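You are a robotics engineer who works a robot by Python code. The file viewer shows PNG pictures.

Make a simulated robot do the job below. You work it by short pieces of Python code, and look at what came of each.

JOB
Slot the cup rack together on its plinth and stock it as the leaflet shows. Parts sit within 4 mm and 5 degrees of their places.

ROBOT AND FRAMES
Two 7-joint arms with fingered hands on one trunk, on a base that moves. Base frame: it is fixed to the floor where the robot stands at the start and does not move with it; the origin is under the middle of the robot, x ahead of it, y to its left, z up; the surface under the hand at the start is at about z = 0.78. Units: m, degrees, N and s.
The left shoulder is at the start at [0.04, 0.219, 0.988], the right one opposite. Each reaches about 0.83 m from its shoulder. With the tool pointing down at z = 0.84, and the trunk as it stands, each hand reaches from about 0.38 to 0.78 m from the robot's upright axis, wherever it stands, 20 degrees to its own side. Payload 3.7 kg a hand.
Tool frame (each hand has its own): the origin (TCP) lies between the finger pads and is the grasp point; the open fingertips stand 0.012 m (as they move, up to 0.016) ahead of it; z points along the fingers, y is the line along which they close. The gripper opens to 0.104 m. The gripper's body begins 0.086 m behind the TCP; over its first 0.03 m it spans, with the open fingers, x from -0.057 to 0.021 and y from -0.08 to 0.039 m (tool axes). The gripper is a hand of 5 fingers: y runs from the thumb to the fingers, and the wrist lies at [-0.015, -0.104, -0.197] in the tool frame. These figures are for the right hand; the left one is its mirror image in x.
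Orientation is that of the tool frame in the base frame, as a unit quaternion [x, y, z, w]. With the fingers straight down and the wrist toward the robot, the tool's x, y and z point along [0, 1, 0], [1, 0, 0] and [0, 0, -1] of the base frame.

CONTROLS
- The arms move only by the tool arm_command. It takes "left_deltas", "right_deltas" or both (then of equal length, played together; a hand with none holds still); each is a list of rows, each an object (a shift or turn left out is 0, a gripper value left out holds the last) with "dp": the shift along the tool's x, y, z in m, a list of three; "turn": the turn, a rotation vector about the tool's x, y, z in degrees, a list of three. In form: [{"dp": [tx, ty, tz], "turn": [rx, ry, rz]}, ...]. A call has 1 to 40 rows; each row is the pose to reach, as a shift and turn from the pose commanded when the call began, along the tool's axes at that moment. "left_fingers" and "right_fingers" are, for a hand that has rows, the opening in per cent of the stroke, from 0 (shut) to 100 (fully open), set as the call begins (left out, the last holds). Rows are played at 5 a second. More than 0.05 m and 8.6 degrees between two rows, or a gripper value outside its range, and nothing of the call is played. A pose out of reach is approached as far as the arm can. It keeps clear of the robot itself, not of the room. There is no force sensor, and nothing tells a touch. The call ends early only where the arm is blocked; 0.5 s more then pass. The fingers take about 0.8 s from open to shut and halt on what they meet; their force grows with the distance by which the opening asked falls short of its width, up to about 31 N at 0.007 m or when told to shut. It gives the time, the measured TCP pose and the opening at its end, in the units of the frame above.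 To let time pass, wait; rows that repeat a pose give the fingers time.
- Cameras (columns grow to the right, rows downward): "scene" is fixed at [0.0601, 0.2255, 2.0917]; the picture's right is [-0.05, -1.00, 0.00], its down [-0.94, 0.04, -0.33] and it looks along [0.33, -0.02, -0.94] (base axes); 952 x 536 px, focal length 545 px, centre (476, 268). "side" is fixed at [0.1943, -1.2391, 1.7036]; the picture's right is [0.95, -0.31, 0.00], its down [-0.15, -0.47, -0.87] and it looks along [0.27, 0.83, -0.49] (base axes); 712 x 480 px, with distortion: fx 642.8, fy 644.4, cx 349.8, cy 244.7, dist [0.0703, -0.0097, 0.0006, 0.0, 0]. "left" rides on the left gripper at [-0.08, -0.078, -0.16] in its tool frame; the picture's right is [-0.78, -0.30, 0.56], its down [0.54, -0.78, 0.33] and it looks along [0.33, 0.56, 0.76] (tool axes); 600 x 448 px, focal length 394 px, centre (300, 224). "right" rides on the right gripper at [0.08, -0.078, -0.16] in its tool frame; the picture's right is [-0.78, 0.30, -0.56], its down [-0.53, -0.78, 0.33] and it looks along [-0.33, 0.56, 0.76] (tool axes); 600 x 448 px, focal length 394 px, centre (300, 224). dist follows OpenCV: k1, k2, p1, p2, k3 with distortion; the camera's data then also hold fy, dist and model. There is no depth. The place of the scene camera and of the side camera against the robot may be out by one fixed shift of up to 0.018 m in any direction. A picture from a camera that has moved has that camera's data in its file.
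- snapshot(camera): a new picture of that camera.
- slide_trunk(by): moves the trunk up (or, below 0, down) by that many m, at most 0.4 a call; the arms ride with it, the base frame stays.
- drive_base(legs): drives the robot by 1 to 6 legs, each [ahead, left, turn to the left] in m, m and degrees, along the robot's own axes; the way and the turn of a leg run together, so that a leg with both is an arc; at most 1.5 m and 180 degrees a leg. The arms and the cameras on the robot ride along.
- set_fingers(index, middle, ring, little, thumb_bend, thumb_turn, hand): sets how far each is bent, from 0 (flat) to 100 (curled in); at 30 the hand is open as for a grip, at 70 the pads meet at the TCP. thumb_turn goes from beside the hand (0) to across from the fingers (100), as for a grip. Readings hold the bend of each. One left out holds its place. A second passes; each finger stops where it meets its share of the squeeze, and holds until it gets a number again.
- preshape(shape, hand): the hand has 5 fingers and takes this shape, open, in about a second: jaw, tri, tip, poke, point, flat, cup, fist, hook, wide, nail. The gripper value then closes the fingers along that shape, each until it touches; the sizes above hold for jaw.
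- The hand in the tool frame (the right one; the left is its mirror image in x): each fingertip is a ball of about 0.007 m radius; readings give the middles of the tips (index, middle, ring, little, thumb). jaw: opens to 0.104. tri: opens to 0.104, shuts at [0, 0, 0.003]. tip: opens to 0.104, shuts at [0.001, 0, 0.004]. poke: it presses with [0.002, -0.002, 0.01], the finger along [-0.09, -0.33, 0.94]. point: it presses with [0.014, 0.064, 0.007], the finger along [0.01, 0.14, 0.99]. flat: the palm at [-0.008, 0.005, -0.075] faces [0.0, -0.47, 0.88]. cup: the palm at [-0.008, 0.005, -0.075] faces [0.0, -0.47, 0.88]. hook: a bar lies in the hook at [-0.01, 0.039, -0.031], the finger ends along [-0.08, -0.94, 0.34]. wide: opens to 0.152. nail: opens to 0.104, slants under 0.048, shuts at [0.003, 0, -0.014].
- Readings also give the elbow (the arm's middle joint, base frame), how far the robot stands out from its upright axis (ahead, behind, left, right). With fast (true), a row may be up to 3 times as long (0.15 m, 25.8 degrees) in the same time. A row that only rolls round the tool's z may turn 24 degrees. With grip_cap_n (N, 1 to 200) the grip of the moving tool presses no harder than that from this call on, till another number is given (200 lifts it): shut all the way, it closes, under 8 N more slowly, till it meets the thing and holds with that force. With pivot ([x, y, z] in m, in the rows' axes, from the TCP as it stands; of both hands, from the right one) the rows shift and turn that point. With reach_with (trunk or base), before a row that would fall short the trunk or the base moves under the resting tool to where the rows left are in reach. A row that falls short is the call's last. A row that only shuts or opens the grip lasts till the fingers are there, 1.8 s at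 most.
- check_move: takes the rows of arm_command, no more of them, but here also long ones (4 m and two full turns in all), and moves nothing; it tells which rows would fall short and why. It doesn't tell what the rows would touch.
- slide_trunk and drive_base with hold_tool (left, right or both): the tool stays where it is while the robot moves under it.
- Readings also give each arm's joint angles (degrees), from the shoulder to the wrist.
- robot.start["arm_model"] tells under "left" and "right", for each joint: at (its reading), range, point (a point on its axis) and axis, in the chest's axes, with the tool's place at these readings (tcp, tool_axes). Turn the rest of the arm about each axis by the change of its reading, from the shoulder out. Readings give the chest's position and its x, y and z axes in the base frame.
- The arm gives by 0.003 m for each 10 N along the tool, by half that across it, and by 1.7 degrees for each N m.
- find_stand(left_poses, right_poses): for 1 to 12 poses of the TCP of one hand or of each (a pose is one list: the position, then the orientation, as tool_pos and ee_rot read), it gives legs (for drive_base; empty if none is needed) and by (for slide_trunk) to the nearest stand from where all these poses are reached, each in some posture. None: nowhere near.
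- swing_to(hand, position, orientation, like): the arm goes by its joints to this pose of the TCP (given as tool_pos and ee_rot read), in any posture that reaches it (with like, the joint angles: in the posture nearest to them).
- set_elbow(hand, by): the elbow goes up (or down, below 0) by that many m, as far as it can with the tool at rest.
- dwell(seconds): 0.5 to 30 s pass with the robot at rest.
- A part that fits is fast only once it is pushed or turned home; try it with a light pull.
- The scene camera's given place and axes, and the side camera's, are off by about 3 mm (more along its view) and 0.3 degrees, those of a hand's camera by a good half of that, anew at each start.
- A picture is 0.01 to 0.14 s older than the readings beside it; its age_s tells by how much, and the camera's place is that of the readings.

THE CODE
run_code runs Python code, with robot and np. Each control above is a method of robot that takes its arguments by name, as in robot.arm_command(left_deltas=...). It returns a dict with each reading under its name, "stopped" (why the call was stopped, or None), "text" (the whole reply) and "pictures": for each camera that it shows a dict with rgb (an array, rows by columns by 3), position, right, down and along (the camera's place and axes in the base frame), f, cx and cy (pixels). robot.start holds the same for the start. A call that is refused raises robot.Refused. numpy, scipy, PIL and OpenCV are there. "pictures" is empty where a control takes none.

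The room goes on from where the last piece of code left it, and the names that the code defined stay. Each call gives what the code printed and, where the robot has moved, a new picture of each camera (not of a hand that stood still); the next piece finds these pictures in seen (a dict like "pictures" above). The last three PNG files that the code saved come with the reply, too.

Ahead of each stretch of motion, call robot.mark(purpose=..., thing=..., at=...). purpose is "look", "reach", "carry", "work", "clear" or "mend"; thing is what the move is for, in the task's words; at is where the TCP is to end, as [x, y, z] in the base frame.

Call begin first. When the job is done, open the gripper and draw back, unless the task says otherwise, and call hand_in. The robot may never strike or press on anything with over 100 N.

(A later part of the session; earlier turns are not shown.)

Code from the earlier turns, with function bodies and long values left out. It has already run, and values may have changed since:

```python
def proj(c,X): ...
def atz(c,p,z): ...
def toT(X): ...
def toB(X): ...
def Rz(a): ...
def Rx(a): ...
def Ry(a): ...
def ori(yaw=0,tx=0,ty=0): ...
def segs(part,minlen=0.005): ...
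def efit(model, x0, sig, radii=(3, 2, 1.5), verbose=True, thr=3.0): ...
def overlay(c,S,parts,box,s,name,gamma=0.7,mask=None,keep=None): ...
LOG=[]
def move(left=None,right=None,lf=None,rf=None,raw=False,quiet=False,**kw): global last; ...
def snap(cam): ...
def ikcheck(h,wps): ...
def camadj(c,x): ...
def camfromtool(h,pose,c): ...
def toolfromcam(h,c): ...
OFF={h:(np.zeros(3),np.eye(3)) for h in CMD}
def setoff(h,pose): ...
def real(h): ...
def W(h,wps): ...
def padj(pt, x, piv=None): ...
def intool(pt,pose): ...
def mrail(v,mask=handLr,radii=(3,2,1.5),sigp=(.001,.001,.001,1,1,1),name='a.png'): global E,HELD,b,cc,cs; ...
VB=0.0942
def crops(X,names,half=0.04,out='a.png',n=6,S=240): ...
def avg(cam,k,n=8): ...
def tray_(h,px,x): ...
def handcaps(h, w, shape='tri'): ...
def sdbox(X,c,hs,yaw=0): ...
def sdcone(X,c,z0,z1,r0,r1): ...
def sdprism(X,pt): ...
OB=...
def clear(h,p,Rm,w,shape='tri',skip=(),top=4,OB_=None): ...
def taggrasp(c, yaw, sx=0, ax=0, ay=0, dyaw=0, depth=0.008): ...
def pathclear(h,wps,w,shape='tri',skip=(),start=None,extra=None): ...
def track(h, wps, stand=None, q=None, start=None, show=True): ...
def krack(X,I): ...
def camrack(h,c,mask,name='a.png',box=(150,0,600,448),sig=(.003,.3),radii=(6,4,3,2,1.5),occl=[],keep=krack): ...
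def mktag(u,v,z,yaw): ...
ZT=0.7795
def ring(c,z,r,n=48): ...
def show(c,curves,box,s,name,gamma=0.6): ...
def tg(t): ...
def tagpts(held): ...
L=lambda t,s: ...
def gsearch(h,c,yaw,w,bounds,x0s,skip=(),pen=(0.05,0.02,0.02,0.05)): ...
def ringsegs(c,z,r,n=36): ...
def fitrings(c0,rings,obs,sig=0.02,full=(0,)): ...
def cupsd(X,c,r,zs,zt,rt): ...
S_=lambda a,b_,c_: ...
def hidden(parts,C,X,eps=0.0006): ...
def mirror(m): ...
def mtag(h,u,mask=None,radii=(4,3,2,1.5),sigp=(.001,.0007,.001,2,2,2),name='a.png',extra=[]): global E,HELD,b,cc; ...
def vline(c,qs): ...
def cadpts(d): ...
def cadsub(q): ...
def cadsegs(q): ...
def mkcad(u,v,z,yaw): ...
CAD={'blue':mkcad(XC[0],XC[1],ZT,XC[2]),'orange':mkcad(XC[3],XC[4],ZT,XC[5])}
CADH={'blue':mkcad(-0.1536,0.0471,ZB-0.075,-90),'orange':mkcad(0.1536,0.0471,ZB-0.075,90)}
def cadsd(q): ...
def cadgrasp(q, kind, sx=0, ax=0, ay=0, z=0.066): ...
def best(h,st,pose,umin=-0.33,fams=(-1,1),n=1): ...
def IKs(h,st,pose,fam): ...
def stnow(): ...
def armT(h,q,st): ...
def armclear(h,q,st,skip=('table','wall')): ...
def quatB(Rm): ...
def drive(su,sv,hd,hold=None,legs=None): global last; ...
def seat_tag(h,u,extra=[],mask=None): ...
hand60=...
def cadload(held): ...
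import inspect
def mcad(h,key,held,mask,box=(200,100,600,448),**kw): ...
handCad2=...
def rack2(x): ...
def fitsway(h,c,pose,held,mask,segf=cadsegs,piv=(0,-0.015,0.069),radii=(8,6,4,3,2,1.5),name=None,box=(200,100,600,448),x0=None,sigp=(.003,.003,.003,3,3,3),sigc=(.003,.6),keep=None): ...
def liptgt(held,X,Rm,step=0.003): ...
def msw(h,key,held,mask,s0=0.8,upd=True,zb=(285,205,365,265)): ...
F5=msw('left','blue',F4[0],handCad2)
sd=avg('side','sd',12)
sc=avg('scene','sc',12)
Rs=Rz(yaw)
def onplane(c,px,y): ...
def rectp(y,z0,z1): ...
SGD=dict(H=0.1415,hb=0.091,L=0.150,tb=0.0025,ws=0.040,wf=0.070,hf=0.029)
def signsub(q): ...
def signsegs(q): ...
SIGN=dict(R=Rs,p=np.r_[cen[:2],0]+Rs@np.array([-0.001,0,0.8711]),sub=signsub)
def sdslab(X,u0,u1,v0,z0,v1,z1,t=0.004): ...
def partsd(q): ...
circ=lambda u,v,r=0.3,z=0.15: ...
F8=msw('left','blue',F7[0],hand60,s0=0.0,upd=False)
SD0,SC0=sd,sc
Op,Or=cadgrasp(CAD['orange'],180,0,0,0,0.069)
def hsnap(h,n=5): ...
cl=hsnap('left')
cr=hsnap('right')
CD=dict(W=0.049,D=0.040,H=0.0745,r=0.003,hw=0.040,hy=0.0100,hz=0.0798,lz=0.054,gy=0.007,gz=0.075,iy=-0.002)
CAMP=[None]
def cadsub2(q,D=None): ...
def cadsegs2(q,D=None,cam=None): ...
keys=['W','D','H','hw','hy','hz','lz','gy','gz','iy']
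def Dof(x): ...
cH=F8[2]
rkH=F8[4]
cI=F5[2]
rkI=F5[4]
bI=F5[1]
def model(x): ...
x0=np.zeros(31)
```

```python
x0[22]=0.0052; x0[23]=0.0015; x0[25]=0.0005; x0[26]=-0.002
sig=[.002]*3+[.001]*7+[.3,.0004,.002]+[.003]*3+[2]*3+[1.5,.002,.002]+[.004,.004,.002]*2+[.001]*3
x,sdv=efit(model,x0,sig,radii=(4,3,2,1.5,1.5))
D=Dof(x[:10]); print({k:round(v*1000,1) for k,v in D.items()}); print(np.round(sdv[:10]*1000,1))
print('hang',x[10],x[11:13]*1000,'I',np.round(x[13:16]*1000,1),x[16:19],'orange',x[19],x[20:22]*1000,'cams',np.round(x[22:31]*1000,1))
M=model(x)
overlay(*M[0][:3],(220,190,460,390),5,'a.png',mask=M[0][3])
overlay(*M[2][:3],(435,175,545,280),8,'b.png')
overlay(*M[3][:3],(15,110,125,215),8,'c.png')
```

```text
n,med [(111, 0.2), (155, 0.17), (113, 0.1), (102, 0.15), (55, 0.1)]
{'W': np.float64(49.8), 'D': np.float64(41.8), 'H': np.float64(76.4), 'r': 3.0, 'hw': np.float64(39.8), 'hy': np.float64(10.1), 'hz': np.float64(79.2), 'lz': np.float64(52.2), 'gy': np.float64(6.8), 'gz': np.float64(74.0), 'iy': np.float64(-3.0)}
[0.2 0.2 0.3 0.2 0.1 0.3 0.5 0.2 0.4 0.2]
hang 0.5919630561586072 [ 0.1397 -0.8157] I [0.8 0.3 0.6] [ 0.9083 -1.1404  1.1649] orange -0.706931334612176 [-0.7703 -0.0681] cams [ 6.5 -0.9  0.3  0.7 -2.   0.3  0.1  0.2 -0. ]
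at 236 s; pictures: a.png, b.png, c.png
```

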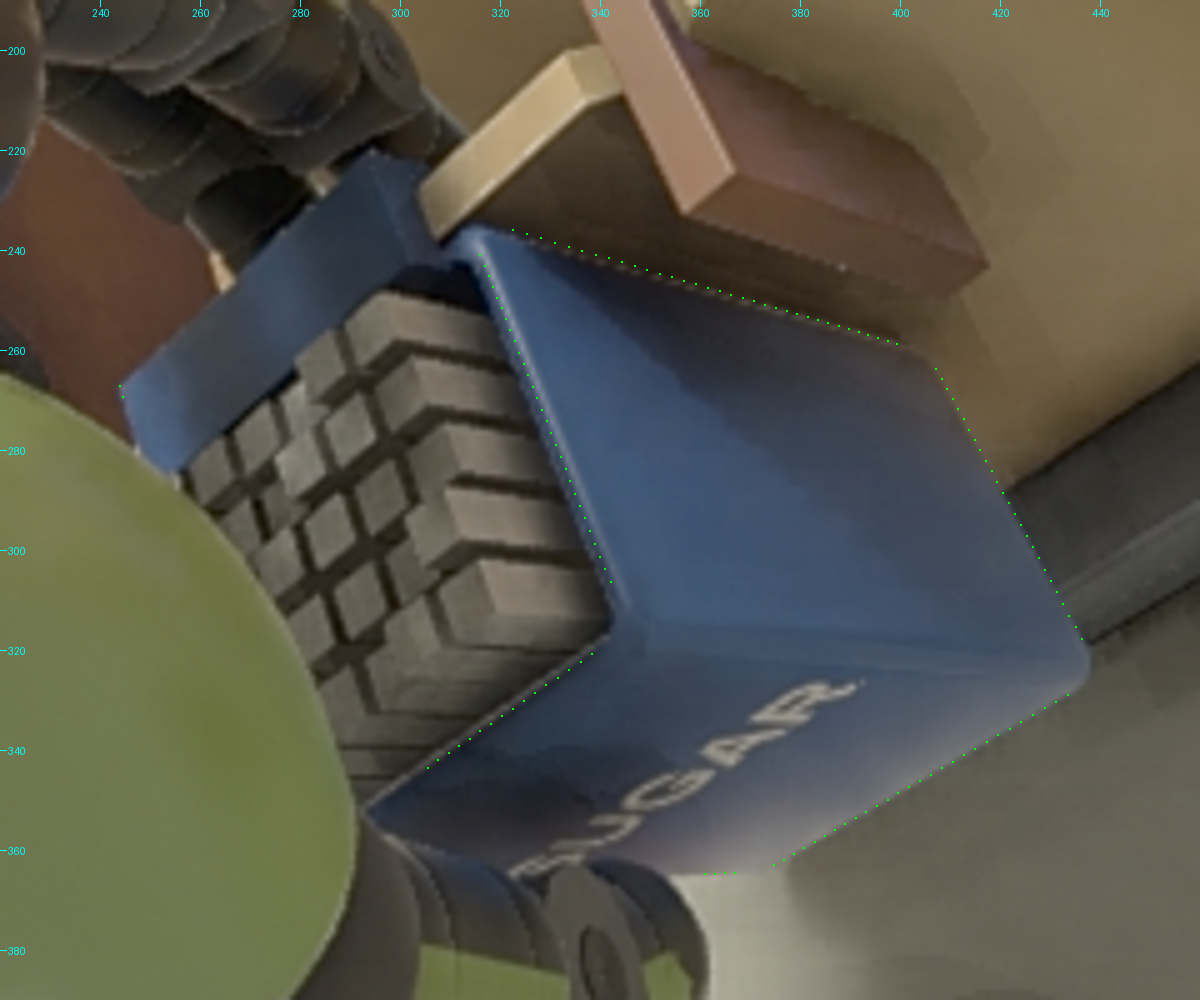

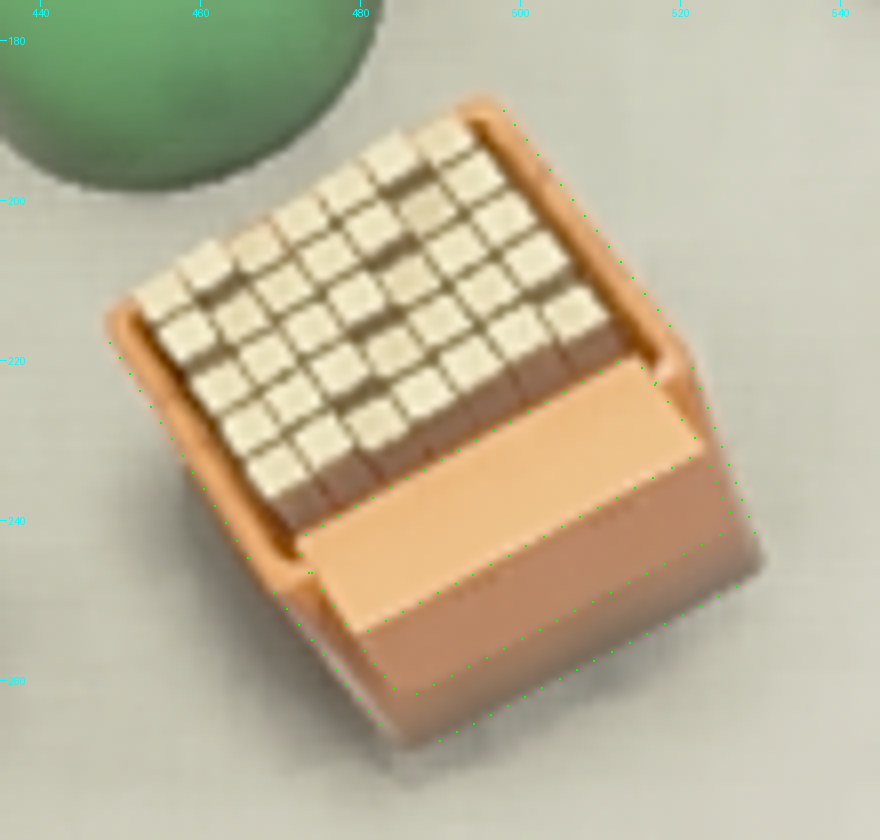

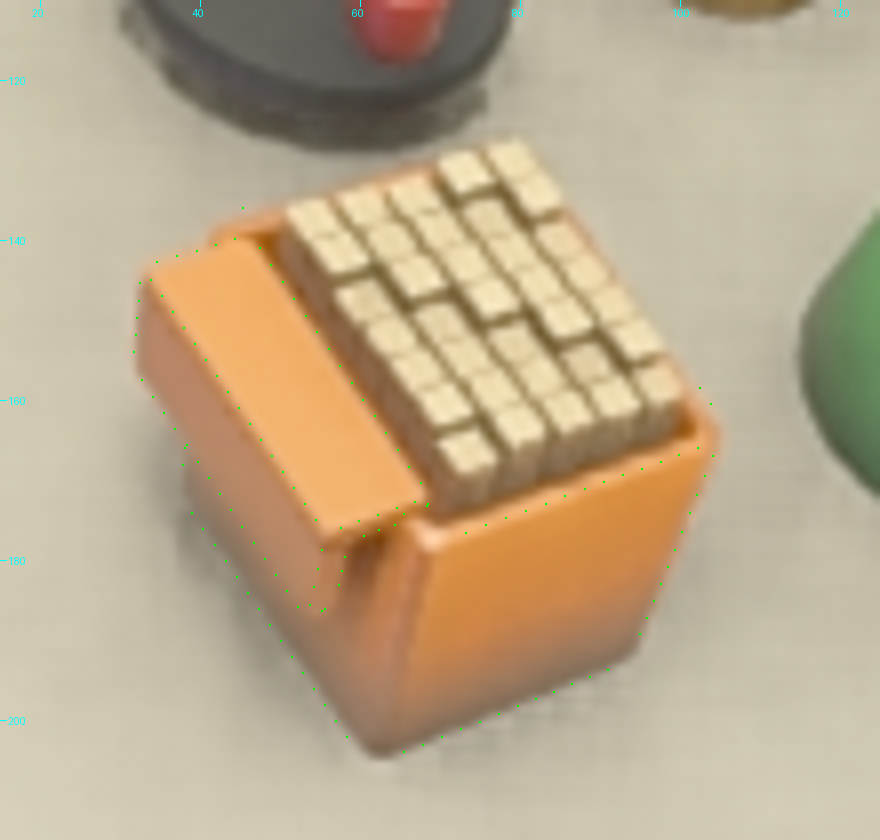

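```python
CD.update(W=0.050,D=0.042,H=0.0758,hw=0.040,hy=0.0100,hz=0.0793,lz=0.0528,gy=0.0068,gz=0.0743,iy=-0.003)
CAD['orange']=dict(R=Rz(x[19])@CAD['orange']['R'],p=CAD['orange']['p']+[x[20],x[21],0],sub=cadsub2)
for k in CADH: CADH[k]['sub']=cadsub2; CADH[k]['p'][2]=0.9312-CD['gz']
OB['orange']=partsd(CAD['orange']); OB['blue']=partsd(CADH['blue'])
OFF['left']=(OFF['left'][0]+x[22:25],OFF['left'][1]); OFF['right']=(OFF['right'][0]+x[25:28],OFF['right'][1])
OB['cone']=lambda X: sdcone(X,(0.655,0.21),ZT,0.835,0.03,0.022)
def cadgrasp2(q,kind,sx=0,ax=0,ay=0,z=0.069):
    c=np.array([0,-0.016,z])+Rz(kind)@np.array([sx,0,0])
    return q['p']+q['R']@c,q['R']@Rz(kind)@Rx(ax)@Ry(ay)@ori(0)
for ax,ay in [(0,0),(0,7),(2,7),(0,10)]:
    Op,Or=cadgrasp2(CAD['orange'],180,-0.002,ax,ay)
    print(ax,ay,clear('left',Op,Or,0.0676,top=3),clear('left',Op,Or,0.052,top=1))
    Hp,Hr=cadgrasp2(CADH['orange'],180,-0.002,ax,ay)
    print('   hang',clear('left',Hp,Hr,0.0676,top=3,skip=('orange',)),best('left',(0.2,-0.45,12,0.235),(Hp,Hr),n=1)[0])
for d in (0.012,0.015,0.018,0.022):
    gs=(SIGN['p']+[0,0,SGD['H']-d],ori(23.7))
    print(d,clear('right',*gs,0.0246,top=4),best('right',(0.2,-0.45,12,0.235),(np.array([0,VB,0.908+SGD['H']-d]),ori(0)),n=1)[0])
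```

```text
0 0 [(1.0, 'orange', 'r1'), (26.0, 'cone', 'm3'), (57.3, 'table', 'i3')] [(-0.0, 'orange', 't3')]
   hang [(11.2, 'rack', 't3'), (83.5, 'grncup', 'i1'), (134.7, 'table', 'i3')] (26, [59, 3, -52, 65, 76, -82, -55], [-0.08, -0.18, 1.07])
0 7 [(-0.3, 'orange', 'r1'), (25.9, 'cone', 'i3'), (56.5, 'table', 'i3')] [(-0.3, 'orange', 'r1')]
   hang [(11.2, 'rack', 't3'), (80.0, 'grncup', 'i1'), (133.9, 'table', 'i3')] (30, [56, 7, -54, 74, 73, -78, -54], [-0.1, -0.2, 1.06])
2 7 [(0.1, 'orange', 'r1'), (26.1, 'cone', 'i3'), (56.1, 'table', 't3')] [(-0.1, 'orange', 't3')]
   hang [(11.1, 'rack', 't3'), (80.7, 'grncup', 'i1'), (133.5, 'table', 't3')] (34, [61, 11, -63, 74, 83, -70, -54], [-0.12, -0.19, 1.08])
0 10 [(-0.3, 'orange', 'r1'), (25.8, 'cone', 'i3'), (56.2, 'table', 'i3')] [(-0.3, 'orange', 'r1')]
   hang [(11.2, 'rack', 't3'), (78.6, 'grncup', 'i1'), (133.6, 'table', 'i3')] (35, [62, 12, -65, 77, 80, -68, -52], [-0.12, -0.19, 1.08])
0.012 [(9.6, 'sign', 'i3'), (19.9, 'leaflets', 'i1'), (55.1, 'leaf2', 'i1'), (72.1, 'bwall', 'palm')] (19, [85, -4, -80, 68, 44, -92, 79], [0.3, -0.07, 1.2])
0.015 [(8.4, 'sign', 'r1'), (19.9, 'leaflets', 'i1'), (55.0, 'leaf2', 'i1'), (72.1, 'bwall', 'palm')] (19, [85, -4, -80, 68, 44, -92, 80], [0.3, -0.07, 1.2])
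0.018 [(6.0, 'sign', 'r2'), (19.9, 'leaflets', 'i1'), (54.9, 'leaf2', 'i1'), (72.1, 'bwall', 'palm')] (19, [84, -4, -80, 68, 44, -92, 80], [0.3, -0.07, 1.19])
0.022 [(3.0, 'sign', 'r2'), (19.9, 'leaflets', 'i1'), (54.9, 'leaf2', 'i1'), (72.1, 'bwall', 'palm')] (19, [84, -4, -80, 68, 44, -91, 80], [0.3, -0.07, 1.19])
at 236 s; pictures: none, as the robot has not moved
```

```python
Op,Or=cadgrasp2(CAD['orange'],180,-0.002,2,7,0.0705)
Sp,Sr=SIGN['p']+[0,0,SGD['H']-0.017],ori(23.7)
wl=[(Op+[-0.01,-0.01,0.12],Or,0.04,0.03),(Op+[0,0,0.06],Or,0.025,0)]
wr=[(Sp+[0,-0.06,0.11],Sr,0.04,0.04),(Sp+[0,0,0.05],Sr,0.025,0)]
pathclear('left',wl,0.0676); pathclear('right',wr,0.0246)
ql=track('left',wl); qr=track('right',wr); ikcheck('left',wl); ikcheck('right',wr)
track('right',wr+[(Sp,Sr,0.02,0)]); track('left',wl+[(Op,Or,0.02,0)])
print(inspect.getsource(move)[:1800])
```

```text
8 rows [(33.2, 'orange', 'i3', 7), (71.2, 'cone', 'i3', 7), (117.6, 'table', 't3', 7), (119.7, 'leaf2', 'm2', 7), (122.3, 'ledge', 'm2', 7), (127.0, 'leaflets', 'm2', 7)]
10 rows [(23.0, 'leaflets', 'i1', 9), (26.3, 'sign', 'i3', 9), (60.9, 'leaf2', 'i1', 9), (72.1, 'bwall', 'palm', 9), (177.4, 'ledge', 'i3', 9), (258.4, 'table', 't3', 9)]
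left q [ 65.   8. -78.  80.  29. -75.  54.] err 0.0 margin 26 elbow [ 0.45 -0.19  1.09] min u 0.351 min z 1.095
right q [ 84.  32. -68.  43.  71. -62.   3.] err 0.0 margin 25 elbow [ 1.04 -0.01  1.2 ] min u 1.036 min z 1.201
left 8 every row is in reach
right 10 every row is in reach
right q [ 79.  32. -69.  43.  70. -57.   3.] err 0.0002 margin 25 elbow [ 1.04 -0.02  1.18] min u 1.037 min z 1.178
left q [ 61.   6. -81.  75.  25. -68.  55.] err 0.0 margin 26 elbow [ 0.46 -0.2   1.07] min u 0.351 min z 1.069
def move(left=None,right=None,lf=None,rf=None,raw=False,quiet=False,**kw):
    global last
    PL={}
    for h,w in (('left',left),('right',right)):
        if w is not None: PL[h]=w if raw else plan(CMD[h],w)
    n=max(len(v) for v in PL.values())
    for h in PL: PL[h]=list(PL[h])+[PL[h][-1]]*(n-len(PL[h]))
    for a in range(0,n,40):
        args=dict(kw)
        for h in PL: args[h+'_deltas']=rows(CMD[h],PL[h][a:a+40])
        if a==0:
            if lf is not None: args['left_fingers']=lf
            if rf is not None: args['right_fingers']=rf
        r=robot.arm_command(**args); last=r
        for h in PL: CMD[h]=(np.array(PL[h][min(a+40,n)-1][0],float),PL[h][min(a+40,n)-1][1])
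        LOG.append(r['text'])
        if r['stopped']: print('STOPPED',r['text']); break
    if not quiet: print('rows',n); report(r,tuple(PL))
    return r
at 236 s; pictures: scene, side
```

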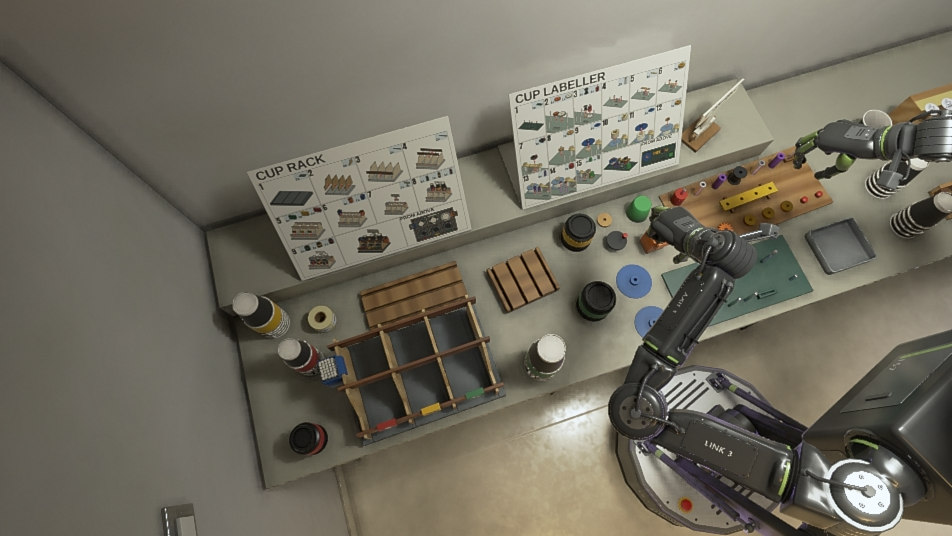

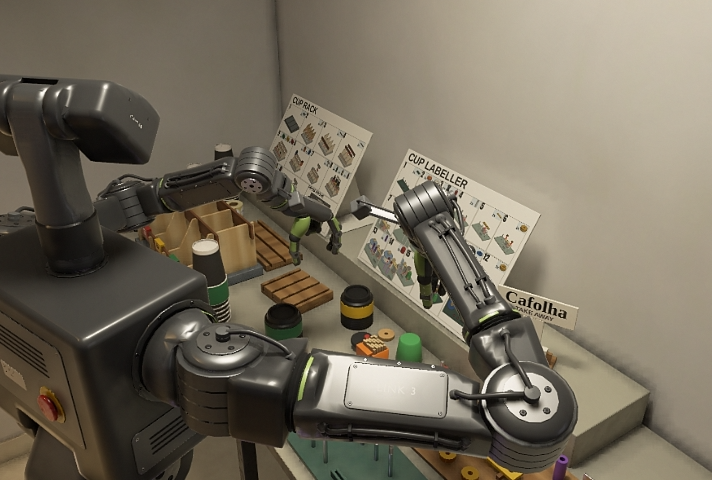

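```python
for px,pt in [((323,411),(322.5,378)),((349,430),(349,401)),((312.5,447),(312,421))]:
    X=toT(atz(SD0,px,0.787)); 
    zs=np.linspace(0.79,0.9,111); e=[np.linalg.norm(np.array(proj(SD0,toB(np.r_[X[:2],z]))).ravel()-pt) for z in zs]
    print('pin',np.round(X,3),zs[np.argmin(e)])
move(left=W('left',wl),right=W('right',wr))
cl=hsnap('left'); cr=hsnap('right')
CAMP[0]=toT(cl['position'])
show(cl,list(cadsegs2(CAD['orange'])),(200,130,560,448),3,'a.png',0.8)
show(cr,list(signsegs(SIGN)),(60,60,480,448),3,'b.png',0.8)
```

```text
pin [ 0.694 -0.03   0.787] 0.871
pin [ 0.764 -0.016  0.787] 0.859
pin [ 0.76  -0.095  0.787] 0.851
rows 10
t 239.4 stopped None
left p [0.6511 0.1183 0.9077] err mm [ 2.6  1.2 -0.4] deg [ 0.03 -0.19 -0.1 ] w 0.0676 bend [44.0, 45.0, 95.0, 96.0, 44.0, 99.0] q [ 64.   8. -77.  81.  28. -74.  53.] elb [ 0.45 -0.2   1.09]
right p [0.8648 0.3455 1.0488] err mm [0.7 1.3 1.1] deg [-0.08  0.2   0.23] w 0.0246 bend [60.0, 60.0, 95.0, 96.0, 61.0, 100.0] q [ 83.  33. -65.  46.  68. -64.   4.] elb [ 1.04 -0.01  1.2 ]
at 239 s; pictures: scene, right, left, side, a.png, b.png
```

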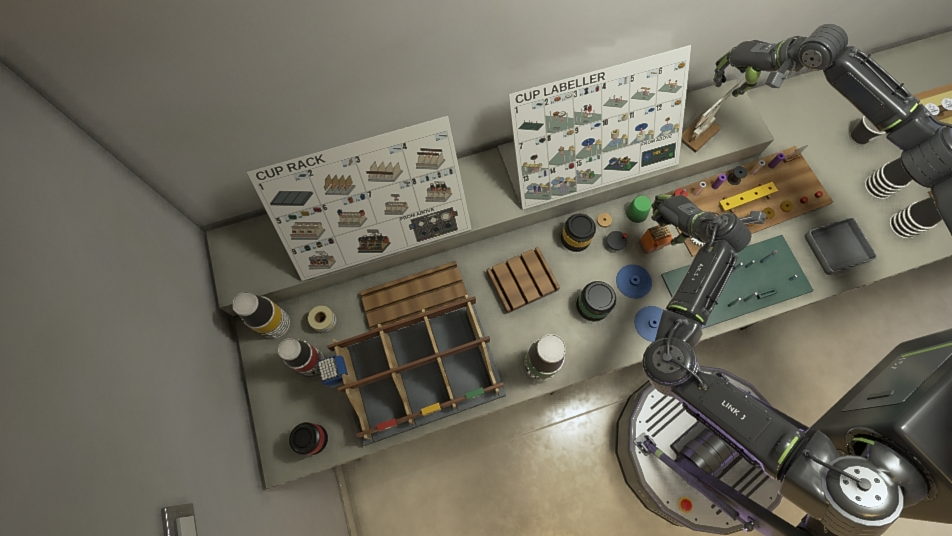

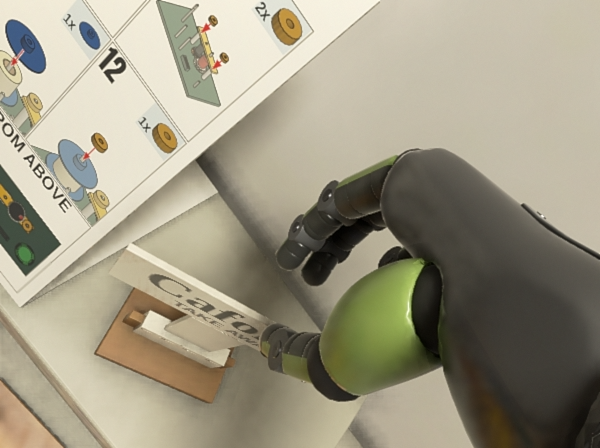

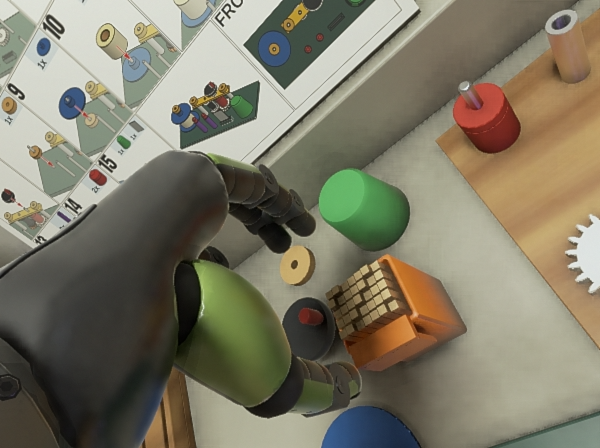

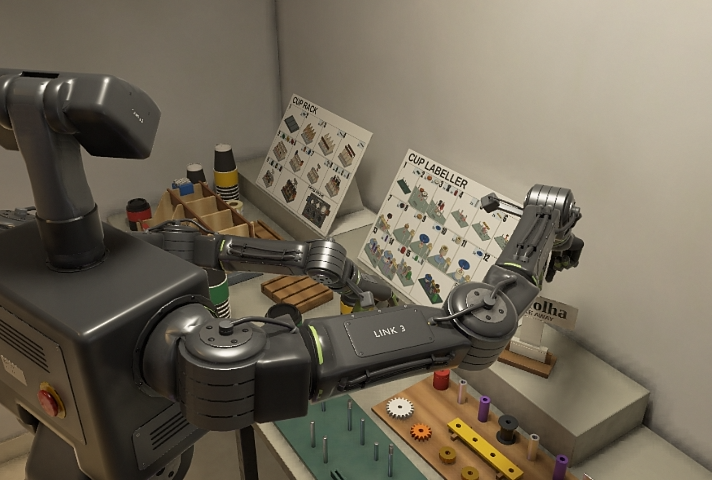

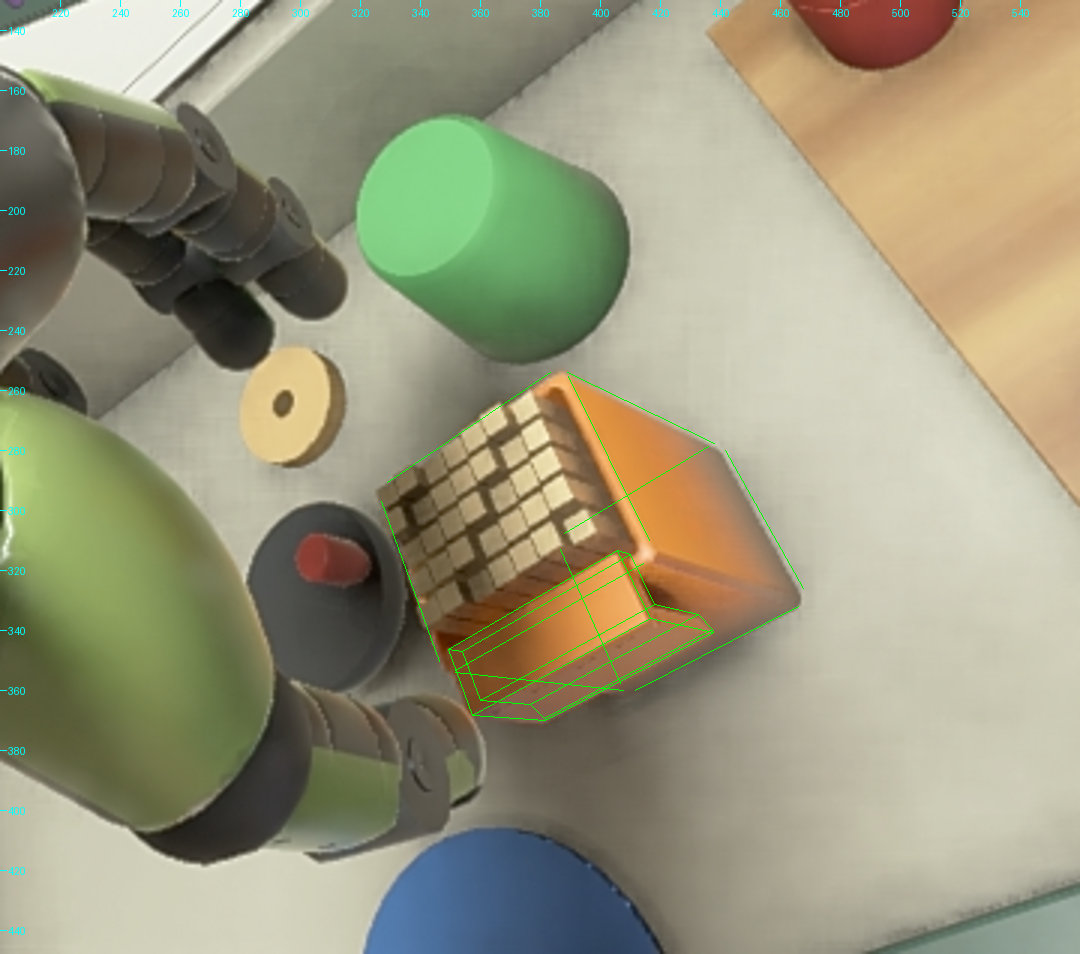

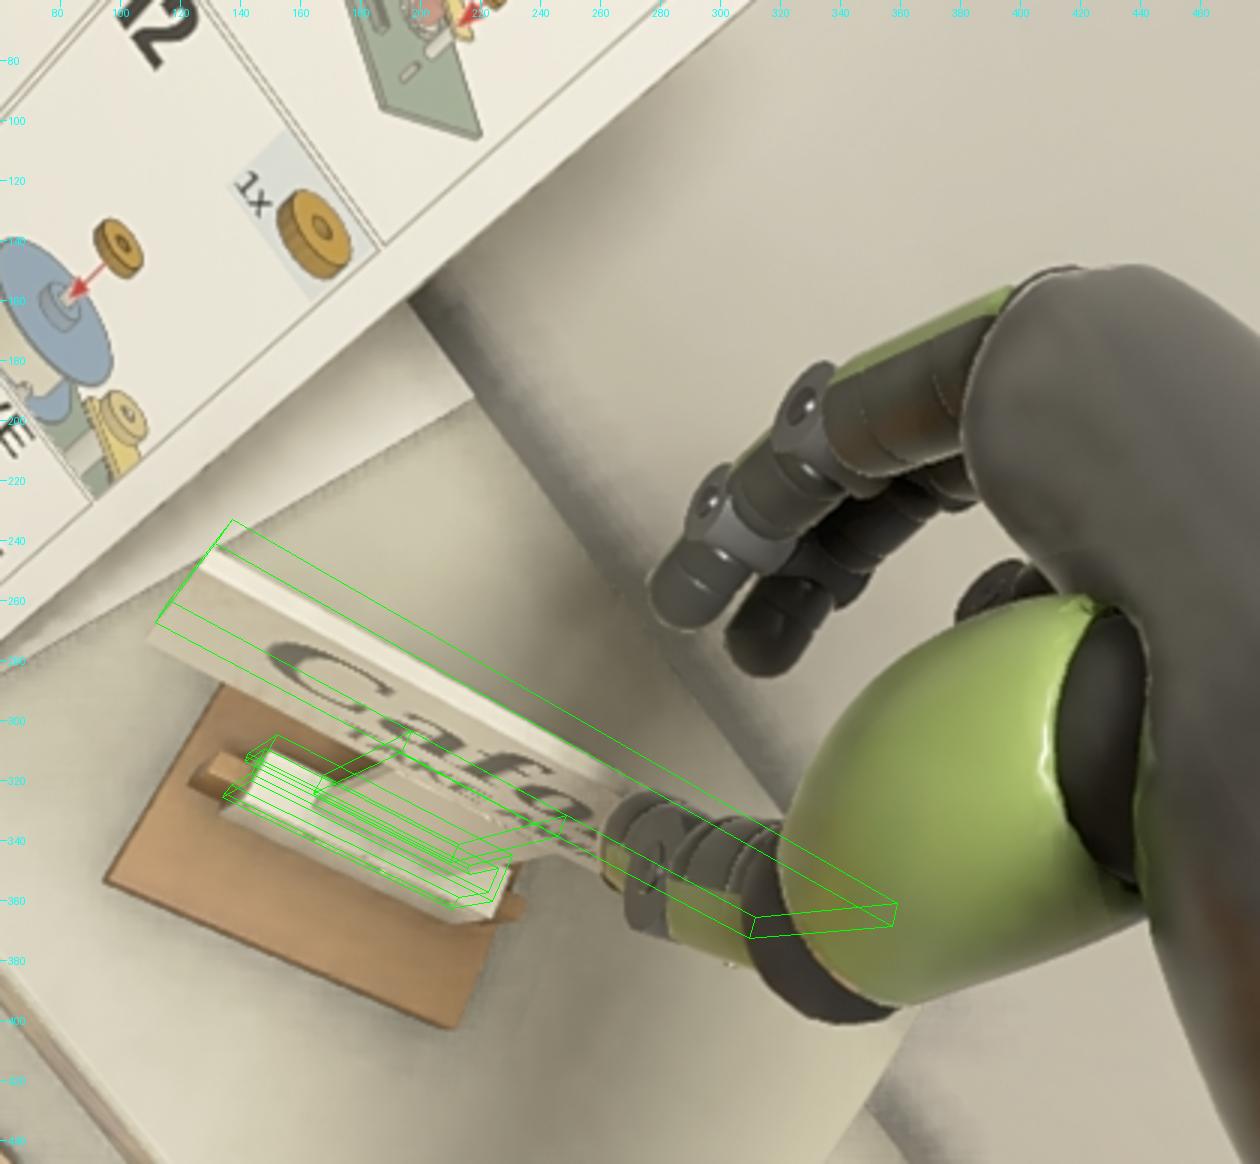

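```python
kpall=lambda X,I:np.ones(len(X),bool)
def model(x):
    cc=camadj(cl,x); return [(cc,cadsegs2(CAD['orange'],None,cc),cadsub2(CAD['orange']),hand60,kpall)]
x,sdv=efit(model,np.zeros(6),[.003]*3+[.25]*3,radii=(4,3,2,1.5)); print(np.round(x[:3]*1000,1),x[3:],sdv[:3]*1000)
M=model(x); overlay(*M[0][:3],(300,230,490,390),6,'a.png',mask=hand60); TL_=toolfromcam('left',M[0][0]); setoff('left',TL_)
handS=[[(600,448),(600,245),(445,143),(395,147),(330,178),(290,212),(272,255),(285,275),(318,290),(322,328),(280,320),(257,335),(258,352),(270,374),(310,388),(345,406),(440,372),(460,448)]]
SK=['H','hb','L','tb','ws','wf','hf']; SG0=dict(SGD)
def model(x):
    for i,k in enumerate(SK): SGD[k]=SG0[k]+x[12+i]
    q=padj(SIGN,x[6:12],(0,0,0.02)); cc=camadj(cr,x)
    out=[(cc,signsegs(q),signsub(q),handS,kpall)]
    for cam,o in ((SD0,x[19:22]),(SC0,x[22:25])): out.append((camadj(cam,np.r_[o,0,0,0]),signsegs(q),signsub(q),[],kpall))
    return out
x0=np.zeros(25); x0[:3]=Rs@np.array([0,0.0048,0])
x,sdv=efit(model,x0,[.004]*3+[.25]*3+[.001]*3+[1,.3,.7]+[.001,.001,.0005,.0004,.0005,.0005,.001]+[.0007]*6,radii=(4,3,2,1.5,1.5))
print('cam',np.round(x[:3]*1000,1),np.round(x[3:6],2),np.round(sdv[:3]*1000,1),'sign',np.round(x[6:9]*1000,1),np.round(x[9:12],2))
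M=model(x); print({k:round(v*1000,1) for k,v in SGD.items()})
overlay(*M[0][:3],(90,225,300,410),6,'b.png',mask=handS); overlay(*M[1][:3],(485,275,595,390),8,'c.png')
```

```text
n,med [(168, 0.2)]
[-1.1 -0.3  0.6] [ 0.1603 -0.4718  0.0544] [0.577  0.5075 0.59  ]
off left [ 6.2 -1.5  1.9] [ 0.04 -0.23  0.21]
n,med [(336, 0.17), (167, 0.25), (107, 0.47)]
cam [-2.1  5.6 -1.4] [-0.21  0.18 -0.07] [1.1 1.  1.1] sign [-0.5  0.7 -0. ] [ 0.43 -0.12  0.32]
{'H': np.float64(141.6), 'hb': np.float64(91.2), 'L': np.float64(149.7), 'tb': np.float64(1.9), 'ws': np.float64(40.2), 'wf': np.float64(70.4), 'hf': np.float64(27.9)}
at 239 s; pictures: a.png, b.png, c.png
```

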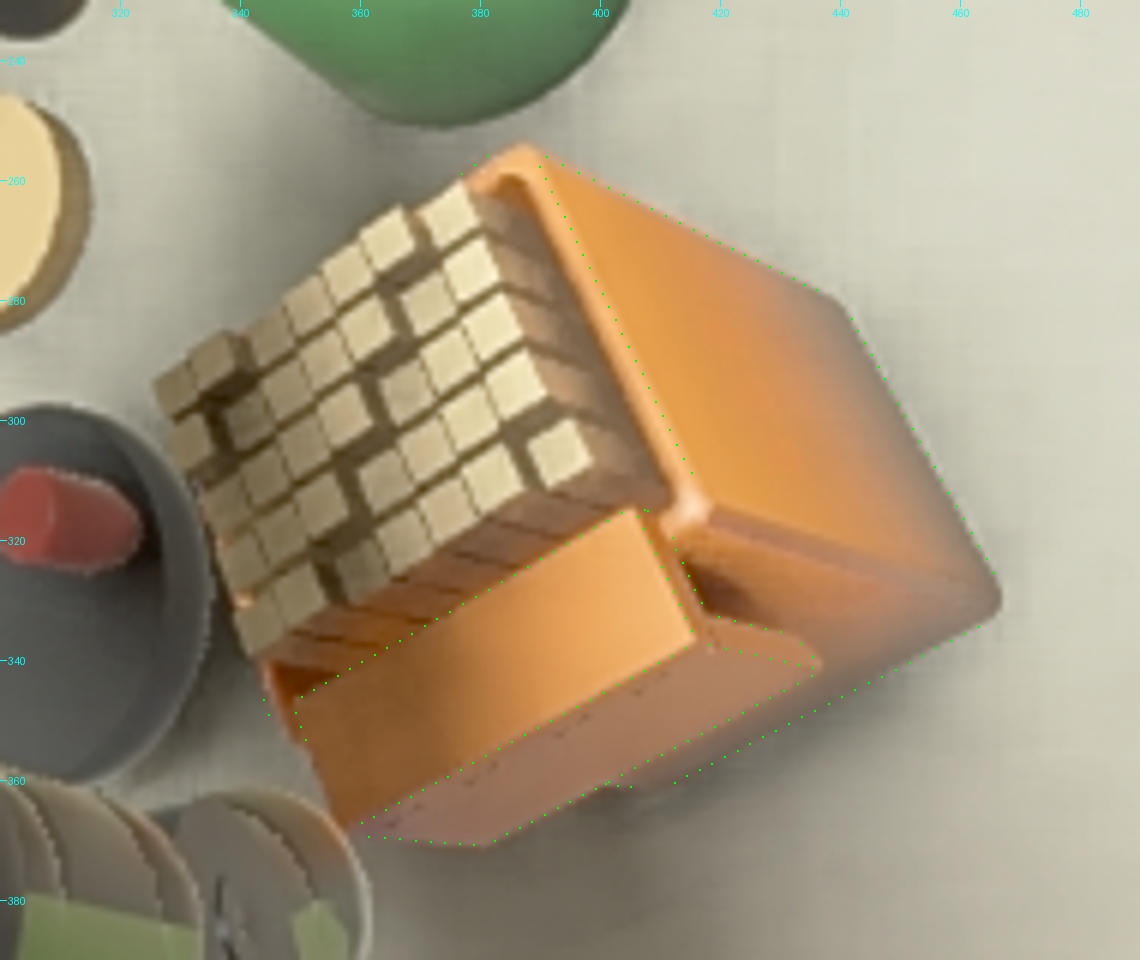

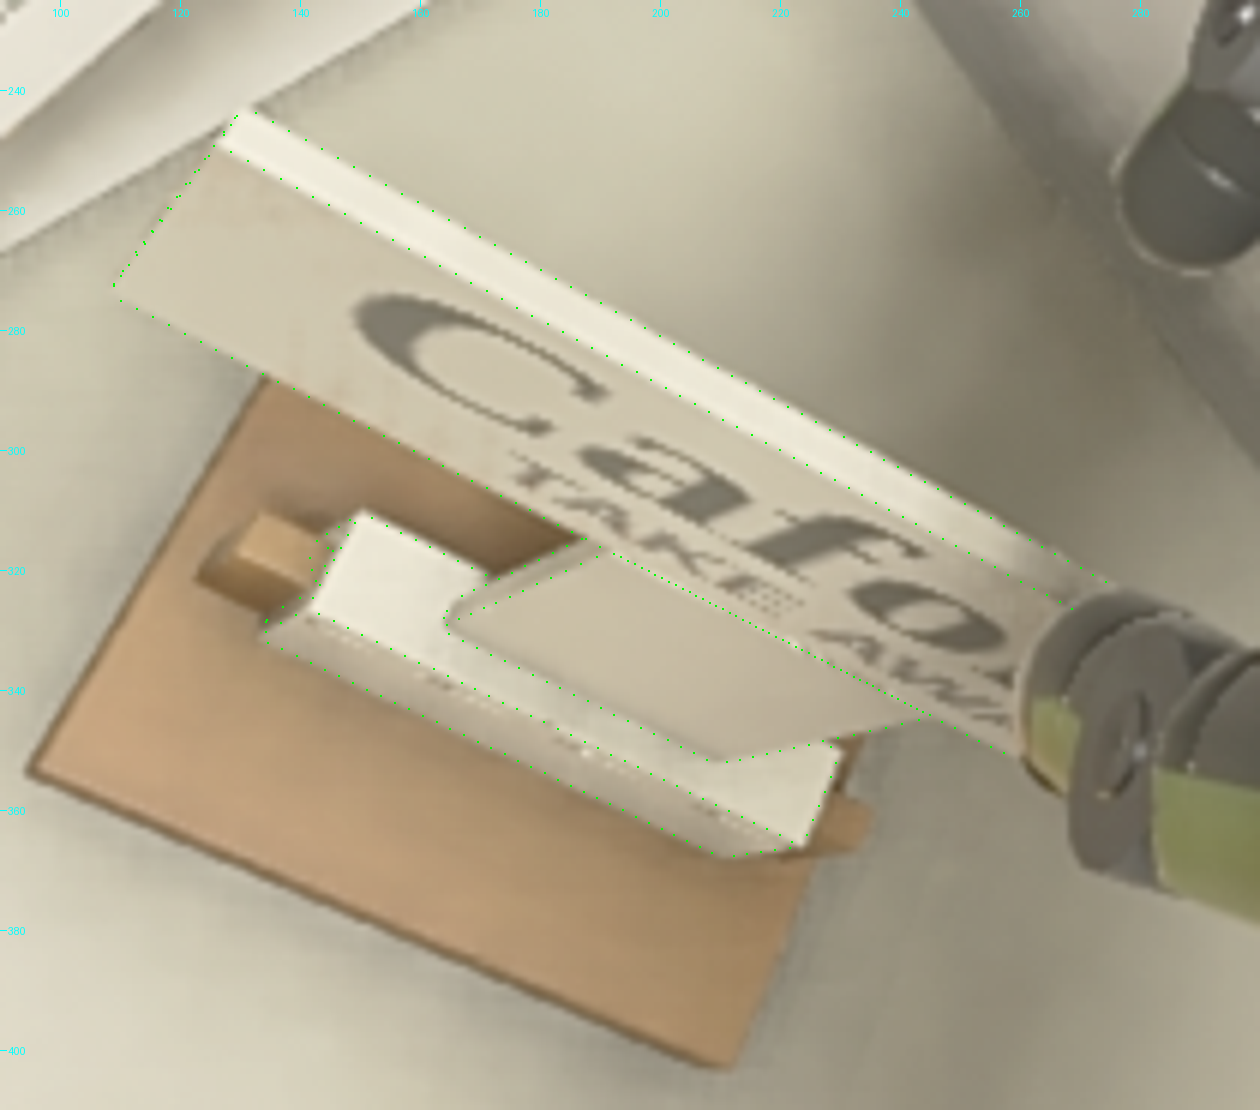

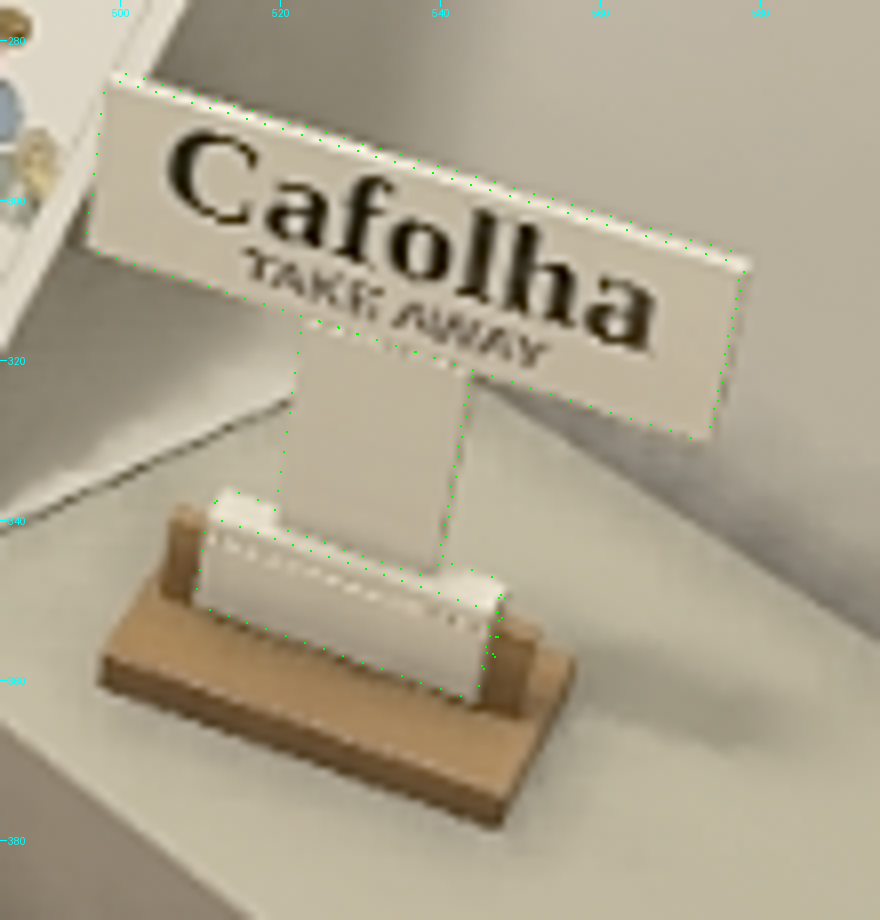

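```python
SIGN=dict(padj(SIGN,x[6:12],(0,0,0.02)),sub=signsub); SGD.update(tb=0.002,L=0.150,ws=0.040,wf=0.070,hf=0.028)
TR_=toolfromcam('right',M[0][0]); setoff('right',TR_); OB['sign']=partsd(SIGN)
print(LOG[-1][:1500])
import re
seen_=set()
for t in LOG:
    for h in ('right','left'):
        m=re.search(h+r'_gripper_width[^0-9-]*([-0-9.]+)',t); f=re.search(h+r'_fingertips[^\[]*(\[\[.*?\]\])',t)
        if m and f and float(m.group(1))<0.011:
            ft=np.array(eval(f.group(1))); d=(ft[0]+ft[1])/2-ft[4]; key=(h,f.group(1))
            if key not in seen_: seen_.add(key); print(h,m.group(1),np.round(ft[[0,1,4]]*1000,1).tolist(),round(np.degrees(np.arctan2(d[2],d[1])),1))
```

```text
off right [ 1.   4.4 -4. ] [-0.03  0.16  0.21]
t: 239.4
left_tool_pos: [0.5605, -0.2452, 0.9077]
left_ee_rot: [0.592, 0.804, 0.049, -0.035]
left_gripper_width: 0.0676
left_shape: tri
left_bend: [44.0, 45.0, 95.0, 96.0, 44.0, 99.0]
left_fingertips: [[-0.0093, 0.0411, 0.0043], [0.008, 0.0397, 0.0031], [0.0246, -0.007, -0.0558], [0.0362, -0.0091, -0.0617], [0.0, -0.0406, 0.0033]]
left_joint angles: [63.6, 7.9, -76.9, 81.0, 27.6, -74.3, 52.9]
left_elbow: [0.1992, -0.1376, 1.0926]
right_tool_pos: [0.8392, -0.3853, 1.0488]
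right_ee_rot: [0.421, 0.907, 0.0, -0.003]
right_gripper_width: 0.0246
right_shape: tri
right_bend: [60.0, 60.0, 95.0, 96.0, 61.0, 100.0]
right_fingertips: [[0.0096, 0.0202, 0.0045], [-0.0091, 0.02, 0.0039], [-0.0249, -0.0075, -0.0558], [-0.0358, -0.0083, -0.0625], [-0.0013, -0.0212, 0.0028]]
right_joint angles: [82.8, 33.2, -64.9, 45.6, 68.2, -63.6, 4.3]
right_elbow: [0.5462, -0.6517, 1.2006]
left joints allow a turn about the tool's z of: [100.0, -70.0]
right joints allow a turn about the tool's z of: [70.0, -20.0]
trunk travel left (down, up): [-0.459, 0.012]
robot x, y, heading: [0.0693, -0.5232, 34.6]
stands out: [0.769, 0.292, 0.309, 0.451]
chest position: [0.0762, -0.522, 1.2272]
chest axes: [[0.8209, 0.571, -0.0037], [-0.571, 0.8209, 0.0014], [0.0039, 0.001, 1.0]]
left 0.0013 [[-6.6, 5.8, 4.2], [11.2, 5.4, 3.1], [-0.7, -8.6, 2.7]] 3.8
left 0.0 [[-5.3, 6.6, 4.2], [11.9, 5.6, 4.0], [-1.7, -7.8, 3.0]] 4.5
left 0.0 [[-5.3, 6.6, 4.2], [11.9, 5.6, 4.0], [-0.1, -8.1, 2.6]] 6.0
left 0.0 [[-9.2, 7.4, 5.8], [10.9, 7.7, 4.2], [0.4, -8.1, 3.2]] 6.6
left 0.0 [[-10.1, 6.1, 3.7], [8.1, 7.7, 3.3], [0.4, -8.1, 3.2]] 1.1
left 0.0 [[-10.1, 5.7, 4.9], [8.1, 7.7, 3.3], [-1.2, -8.0, 3.2]] 3.5
left 0.0 [[-10.1, 5.7, 4.9], [7.7, 7.7, 2.5], [-1.2, -8.0, 3.2]] 1.9
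left 0.0021 [[-8.5, 6.9, 3.5], [9.2, 6.8, 3.9], [-0.2, -8.2, 3.1]] 2.3
left 0.0012 [[-6.9, 7.7, 3.6], [9.4, 6.7, 3.2], [1.0, -7.2, 2.1]] 5.2
left 0.0027 [[-10.1, 6.8, 2.8], [6.0, 6.0, 3.0], [-1.3, -7.9, 1.5]] 5.6
left 0.0019 [[-7.4, 6.9, 5.0], [9.4, 6.9, 2.9], [0.0, -8.1, 1.7]] 8.5
left 0.0015 [[-7.4, 6.9, 5.0], [7.6, 6.8, 3.5], [1.4, -7.7, 1.6]] 10.3
left 0.0014 [[-7.4, 6.9, 5.0], [7.6, 5.9, 3.4], [1.4, -7.7, 1.6]] 10.4
left 0.007 [[-7.6, 7.8, 4.1], [9.0, 9.5, 4.0], [0.1, -11.8, 3.1]] 2.7
left 0.0 [[-8.7, 5.9, 3.4], [8.4, 6.2, 3.9], [0.2, -7.4, 1.9]] 7.4
left 0.0 [[-9.4, 4.9, 4.4], [10.4, 5.8, 3.4], [-0.3, -8.0, 3.1]] 3.4
left 0.0 [[-9.4, 4.9, 4.4], [10.4, 5.8, 3.4], [0.2, -9.4, 3.2]] 2.7
left 0.0 [[-9.4, 4.9, 4.4], [9.3, 5.9, 3.8], [0.2, -9.4, 3.2]] 3.5
left 0.0 [[-8.1, 4.0, 4.7], [9.3, 5.9, 3.8], [0.4, -9.5, 2.5]] 6.9
left 0.0 [[-8.1, 4.0, 4.7], [7.9, 7.0, 3.5], [0.8, -8.3, 1.6]] 10.3
left 0.0 [[-9.4, 2.2, 4.0], [10.1, 1.2, 2.8], [0.1, -2.3, 2.0]] 19.3
left 0.0 [[-13.0, 5.7, 3.7], [8.4, 5.7, 4.5], [-1.4, -8.5, 4.0]] 0.4
left 0.0 [[-9.0, 6.8, 4.0], [9.2, 7.7, 3.8], [0.4, -7.4, 2.9]] 3.9
left 0.0 [[-6.9, 6.2, 3.9], [8.9, 6.2, 4.0], [0.4, -7.4, 2.9]] 4.4
left 0.0 [[-10.0, 1.7, 4.3], [10.2, -0.7, 1.5], [-0.2, 0.2, 0.5]] 82.9
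left 0.0013 [[-10.2, 7.6, 3.7], [8.2, 6.2, 3.6], [0.3, -8.7, 2.9]] 2.8
left 0.0 [[-9.9, 5.1, 3.9], [8.6, 6.1, 5.2], [0.3, -8.7, 2.9]] 6.6
left 0.0 [[-9.8, 6.2, 4.2], [8.6, 6.1, 5.2], [0.3, -8.7, 2.9]] 6.9
left 0.0 [[-9.1, 6.5, 4.6], [8.6, 6.1, 5.2], [0.3, -8.7, 2.9]] 7.6
left 0.0002 [[-8.2, 5.0, 2.8], [9.0, 0.9, 3.1], [-1.2, 3.4, 1.3]] 105.3
left 0.0086 [[-8.8, 9.2, 4.1], [8.8, 9.8, 4.2], [-0.5, -15.4, 3.7]] 1.0
left 0.0075 [[-8.8, 9.2, 4.1], [8.8, 9.8, 4.2], [0.6, -13.4, 3.0]] 2.9
left 0.0079 [[-8.8, 9.2, 4.1], [8.8, 9.8, 4.2], [0.6, -13.4, 3.0]] 2.9
left 0.0058 [[-8.3, 8.6, 4.3], [8.8, 9.8, 4.2], [0.6, -13.4, 3.0]] 3.2
left 0.0062 [[-9.0, 12.5, 4.4], [9.1, 10.8, 4.2], [-0.2, -12.6, 3.5]] 1.9
left 0.0061 [[-8.0, 12.4, 4.1], [8.7, 11.1, 4.7], [-0.6, -13.0, 4.0]] 0.9
left 0.006 [[-8.0, 12.4, 4.1], [8.3, 10.3, 5.1], [-0.6, -13.0, 4.0]] 1.4
right 0.0097 [[9.2, 12.4, 4.6], [-9.8, 12.1, 4.1], [-0.5, -11.6, 2.7]] 4.0
right 0.0091 [[9.2, 12.4, 4.6], [-9.9, 11.5, 4.2], [-1.1, -13.0, 3.4]] 2.3
right 0.008 [[7.6, 11.7, 3.9], [-8.7, 11.0, 2.9], [-0.7, -12.9, 3.8]] -0.9
right 0.0079 [[9.0, 11.0, 4.5], [-9.4, 11.2, 3.8], [-0.7, -12.9, 3.8]] 0.8
at 239 s; pictures: none, as the robot has not moved
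```

```python
Sp,Sr=SIGN['p']+SIGN['R']@[0,0,SGD['H']-0.017],SIGN['R']@Rx(3)@ori(0)
Op,Or=cadgrasp2(CAD['orange'],180,-0.002,2,7,0.0705)
Op=Op+Or@np.array([0,-0.0005,0])
wl=[(Op+[0,0,0.035],Or,0.018,0.01),(Op,Or,0.015,0)]
wr=[(Sp+[0,0,0.03],Sr,0.012,0.008),(Sp,Sr,0.012,0)]
pathclear('left',wl,0.0676); pathclear('right',wr,0.0246)
move(left=W('left',wl),right=W('right',wr))
cl=hsnap('left'); cr=hsnap('right')
def camonly(h,c,segf,q,mask,name,box,s=4,sig=(.002,.25),radii=(6,4,3,2,1.5),extra=[]):
    def model(x):
        cc=camadj(c,x); CAMP[0]=toT(cc['position']); return [(cc,segf(q),q['sub'](q)+extra,mask,kpall)]
    x,sdv=efit(model,np.zeros(6),[sig[0]]*3+[sig[1]]*3,radii=radii); print(h,np.round(x[:3]*1000,1),np.round(x[3:],2),np.round(sdv[:3]*1000,1))
    M=model(x); overlay(*M[0][:3],box,s,name,mask=mask); tp=toolfromcam(h,M[0][0]); setoff(h,tp); return intool(q,tp),M[0][0]
HO,cO=camonly('left',cl,cadsegs2,CAD['orange'],hand60,'a.png',(220,190,480,420))
HS,cS=camonly('right',cr,signsegs,SIGN,handS,'b.png',(80,150,380,410))
print('caddy centre in tool',HO['p']+HO['R']@[0,-0.016,0.067],'sign',HS['p']+HS['R']@[0,0,SGD['H']-0.02])
```

```text
5 rows [(1.3, 'orange', 'r1', 4), (27.1, 'cone', 'i3', 4), (57.5, 'table', 't3', 4), (102.8, 'ledge', 'm1', 4), (103.3, 'leaf2', 'm1', 4), (108.6, 'leaflets', 'm1', 4)]
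5 rows [(6.7, 'sign', 'r2', 4), (19.6, 'leaflets', 'i1', 0), (54.9, 'leaf2', 'i1', 4), (70.3, 'bwall', 'palm', 0), (126.5, 'ledge', 't3', 4), (208.3, 'table', 't3', 4)]
rows 5
t 240.9 stopped None
left p [0.6516 0.1184 0.8479] err mm [ 3.   1.9 -0.2] deg [ 0.03 -0.07  0.07] w 0.0676 bend [44.0, 45.0, 95.0, 96.0, 44.0, 99.0] q [ 58.   6. -79.  74.  22. -68.  54.] elb [ 0.46 -0.21  1.06]
right p [0.8653 0.3384 0.9988] err mm [-0.5 -0.8 -0.9] deg [-0.04  0.41 -0.16] w 0.0246 bend [60.0, 60.0, 95.0, 96.0, 61.0, 100.0] q [ 75.  37. -65.  54.  65. -56.   9.] elb [ 1.06 -0.02  1.17]
n,med [(153, 0.12)]
left [ 0.6  1.4 -0.7] [-0.23 -0.09  0.05] [0.5 0.4 0.4]
off left [ 6.9 -0.9  0.8] [-0.19 -0.32  0.26]
n,med [(353, 0.33)]
right [ 0.1  0.4 -0.2] [-0.07  0.32 -0.07] [0.4 0.4 0.4]
off right [ 0.4  4.6 -4.6] [-0.1   0.48  0.14]
caddy centre in tool [-0.0015 -0.0002  0.0021] sign [-0.0005 -0.0005  0.0024]
at 241 s; pictures: scene, right, left, side, a.png, b.png
```

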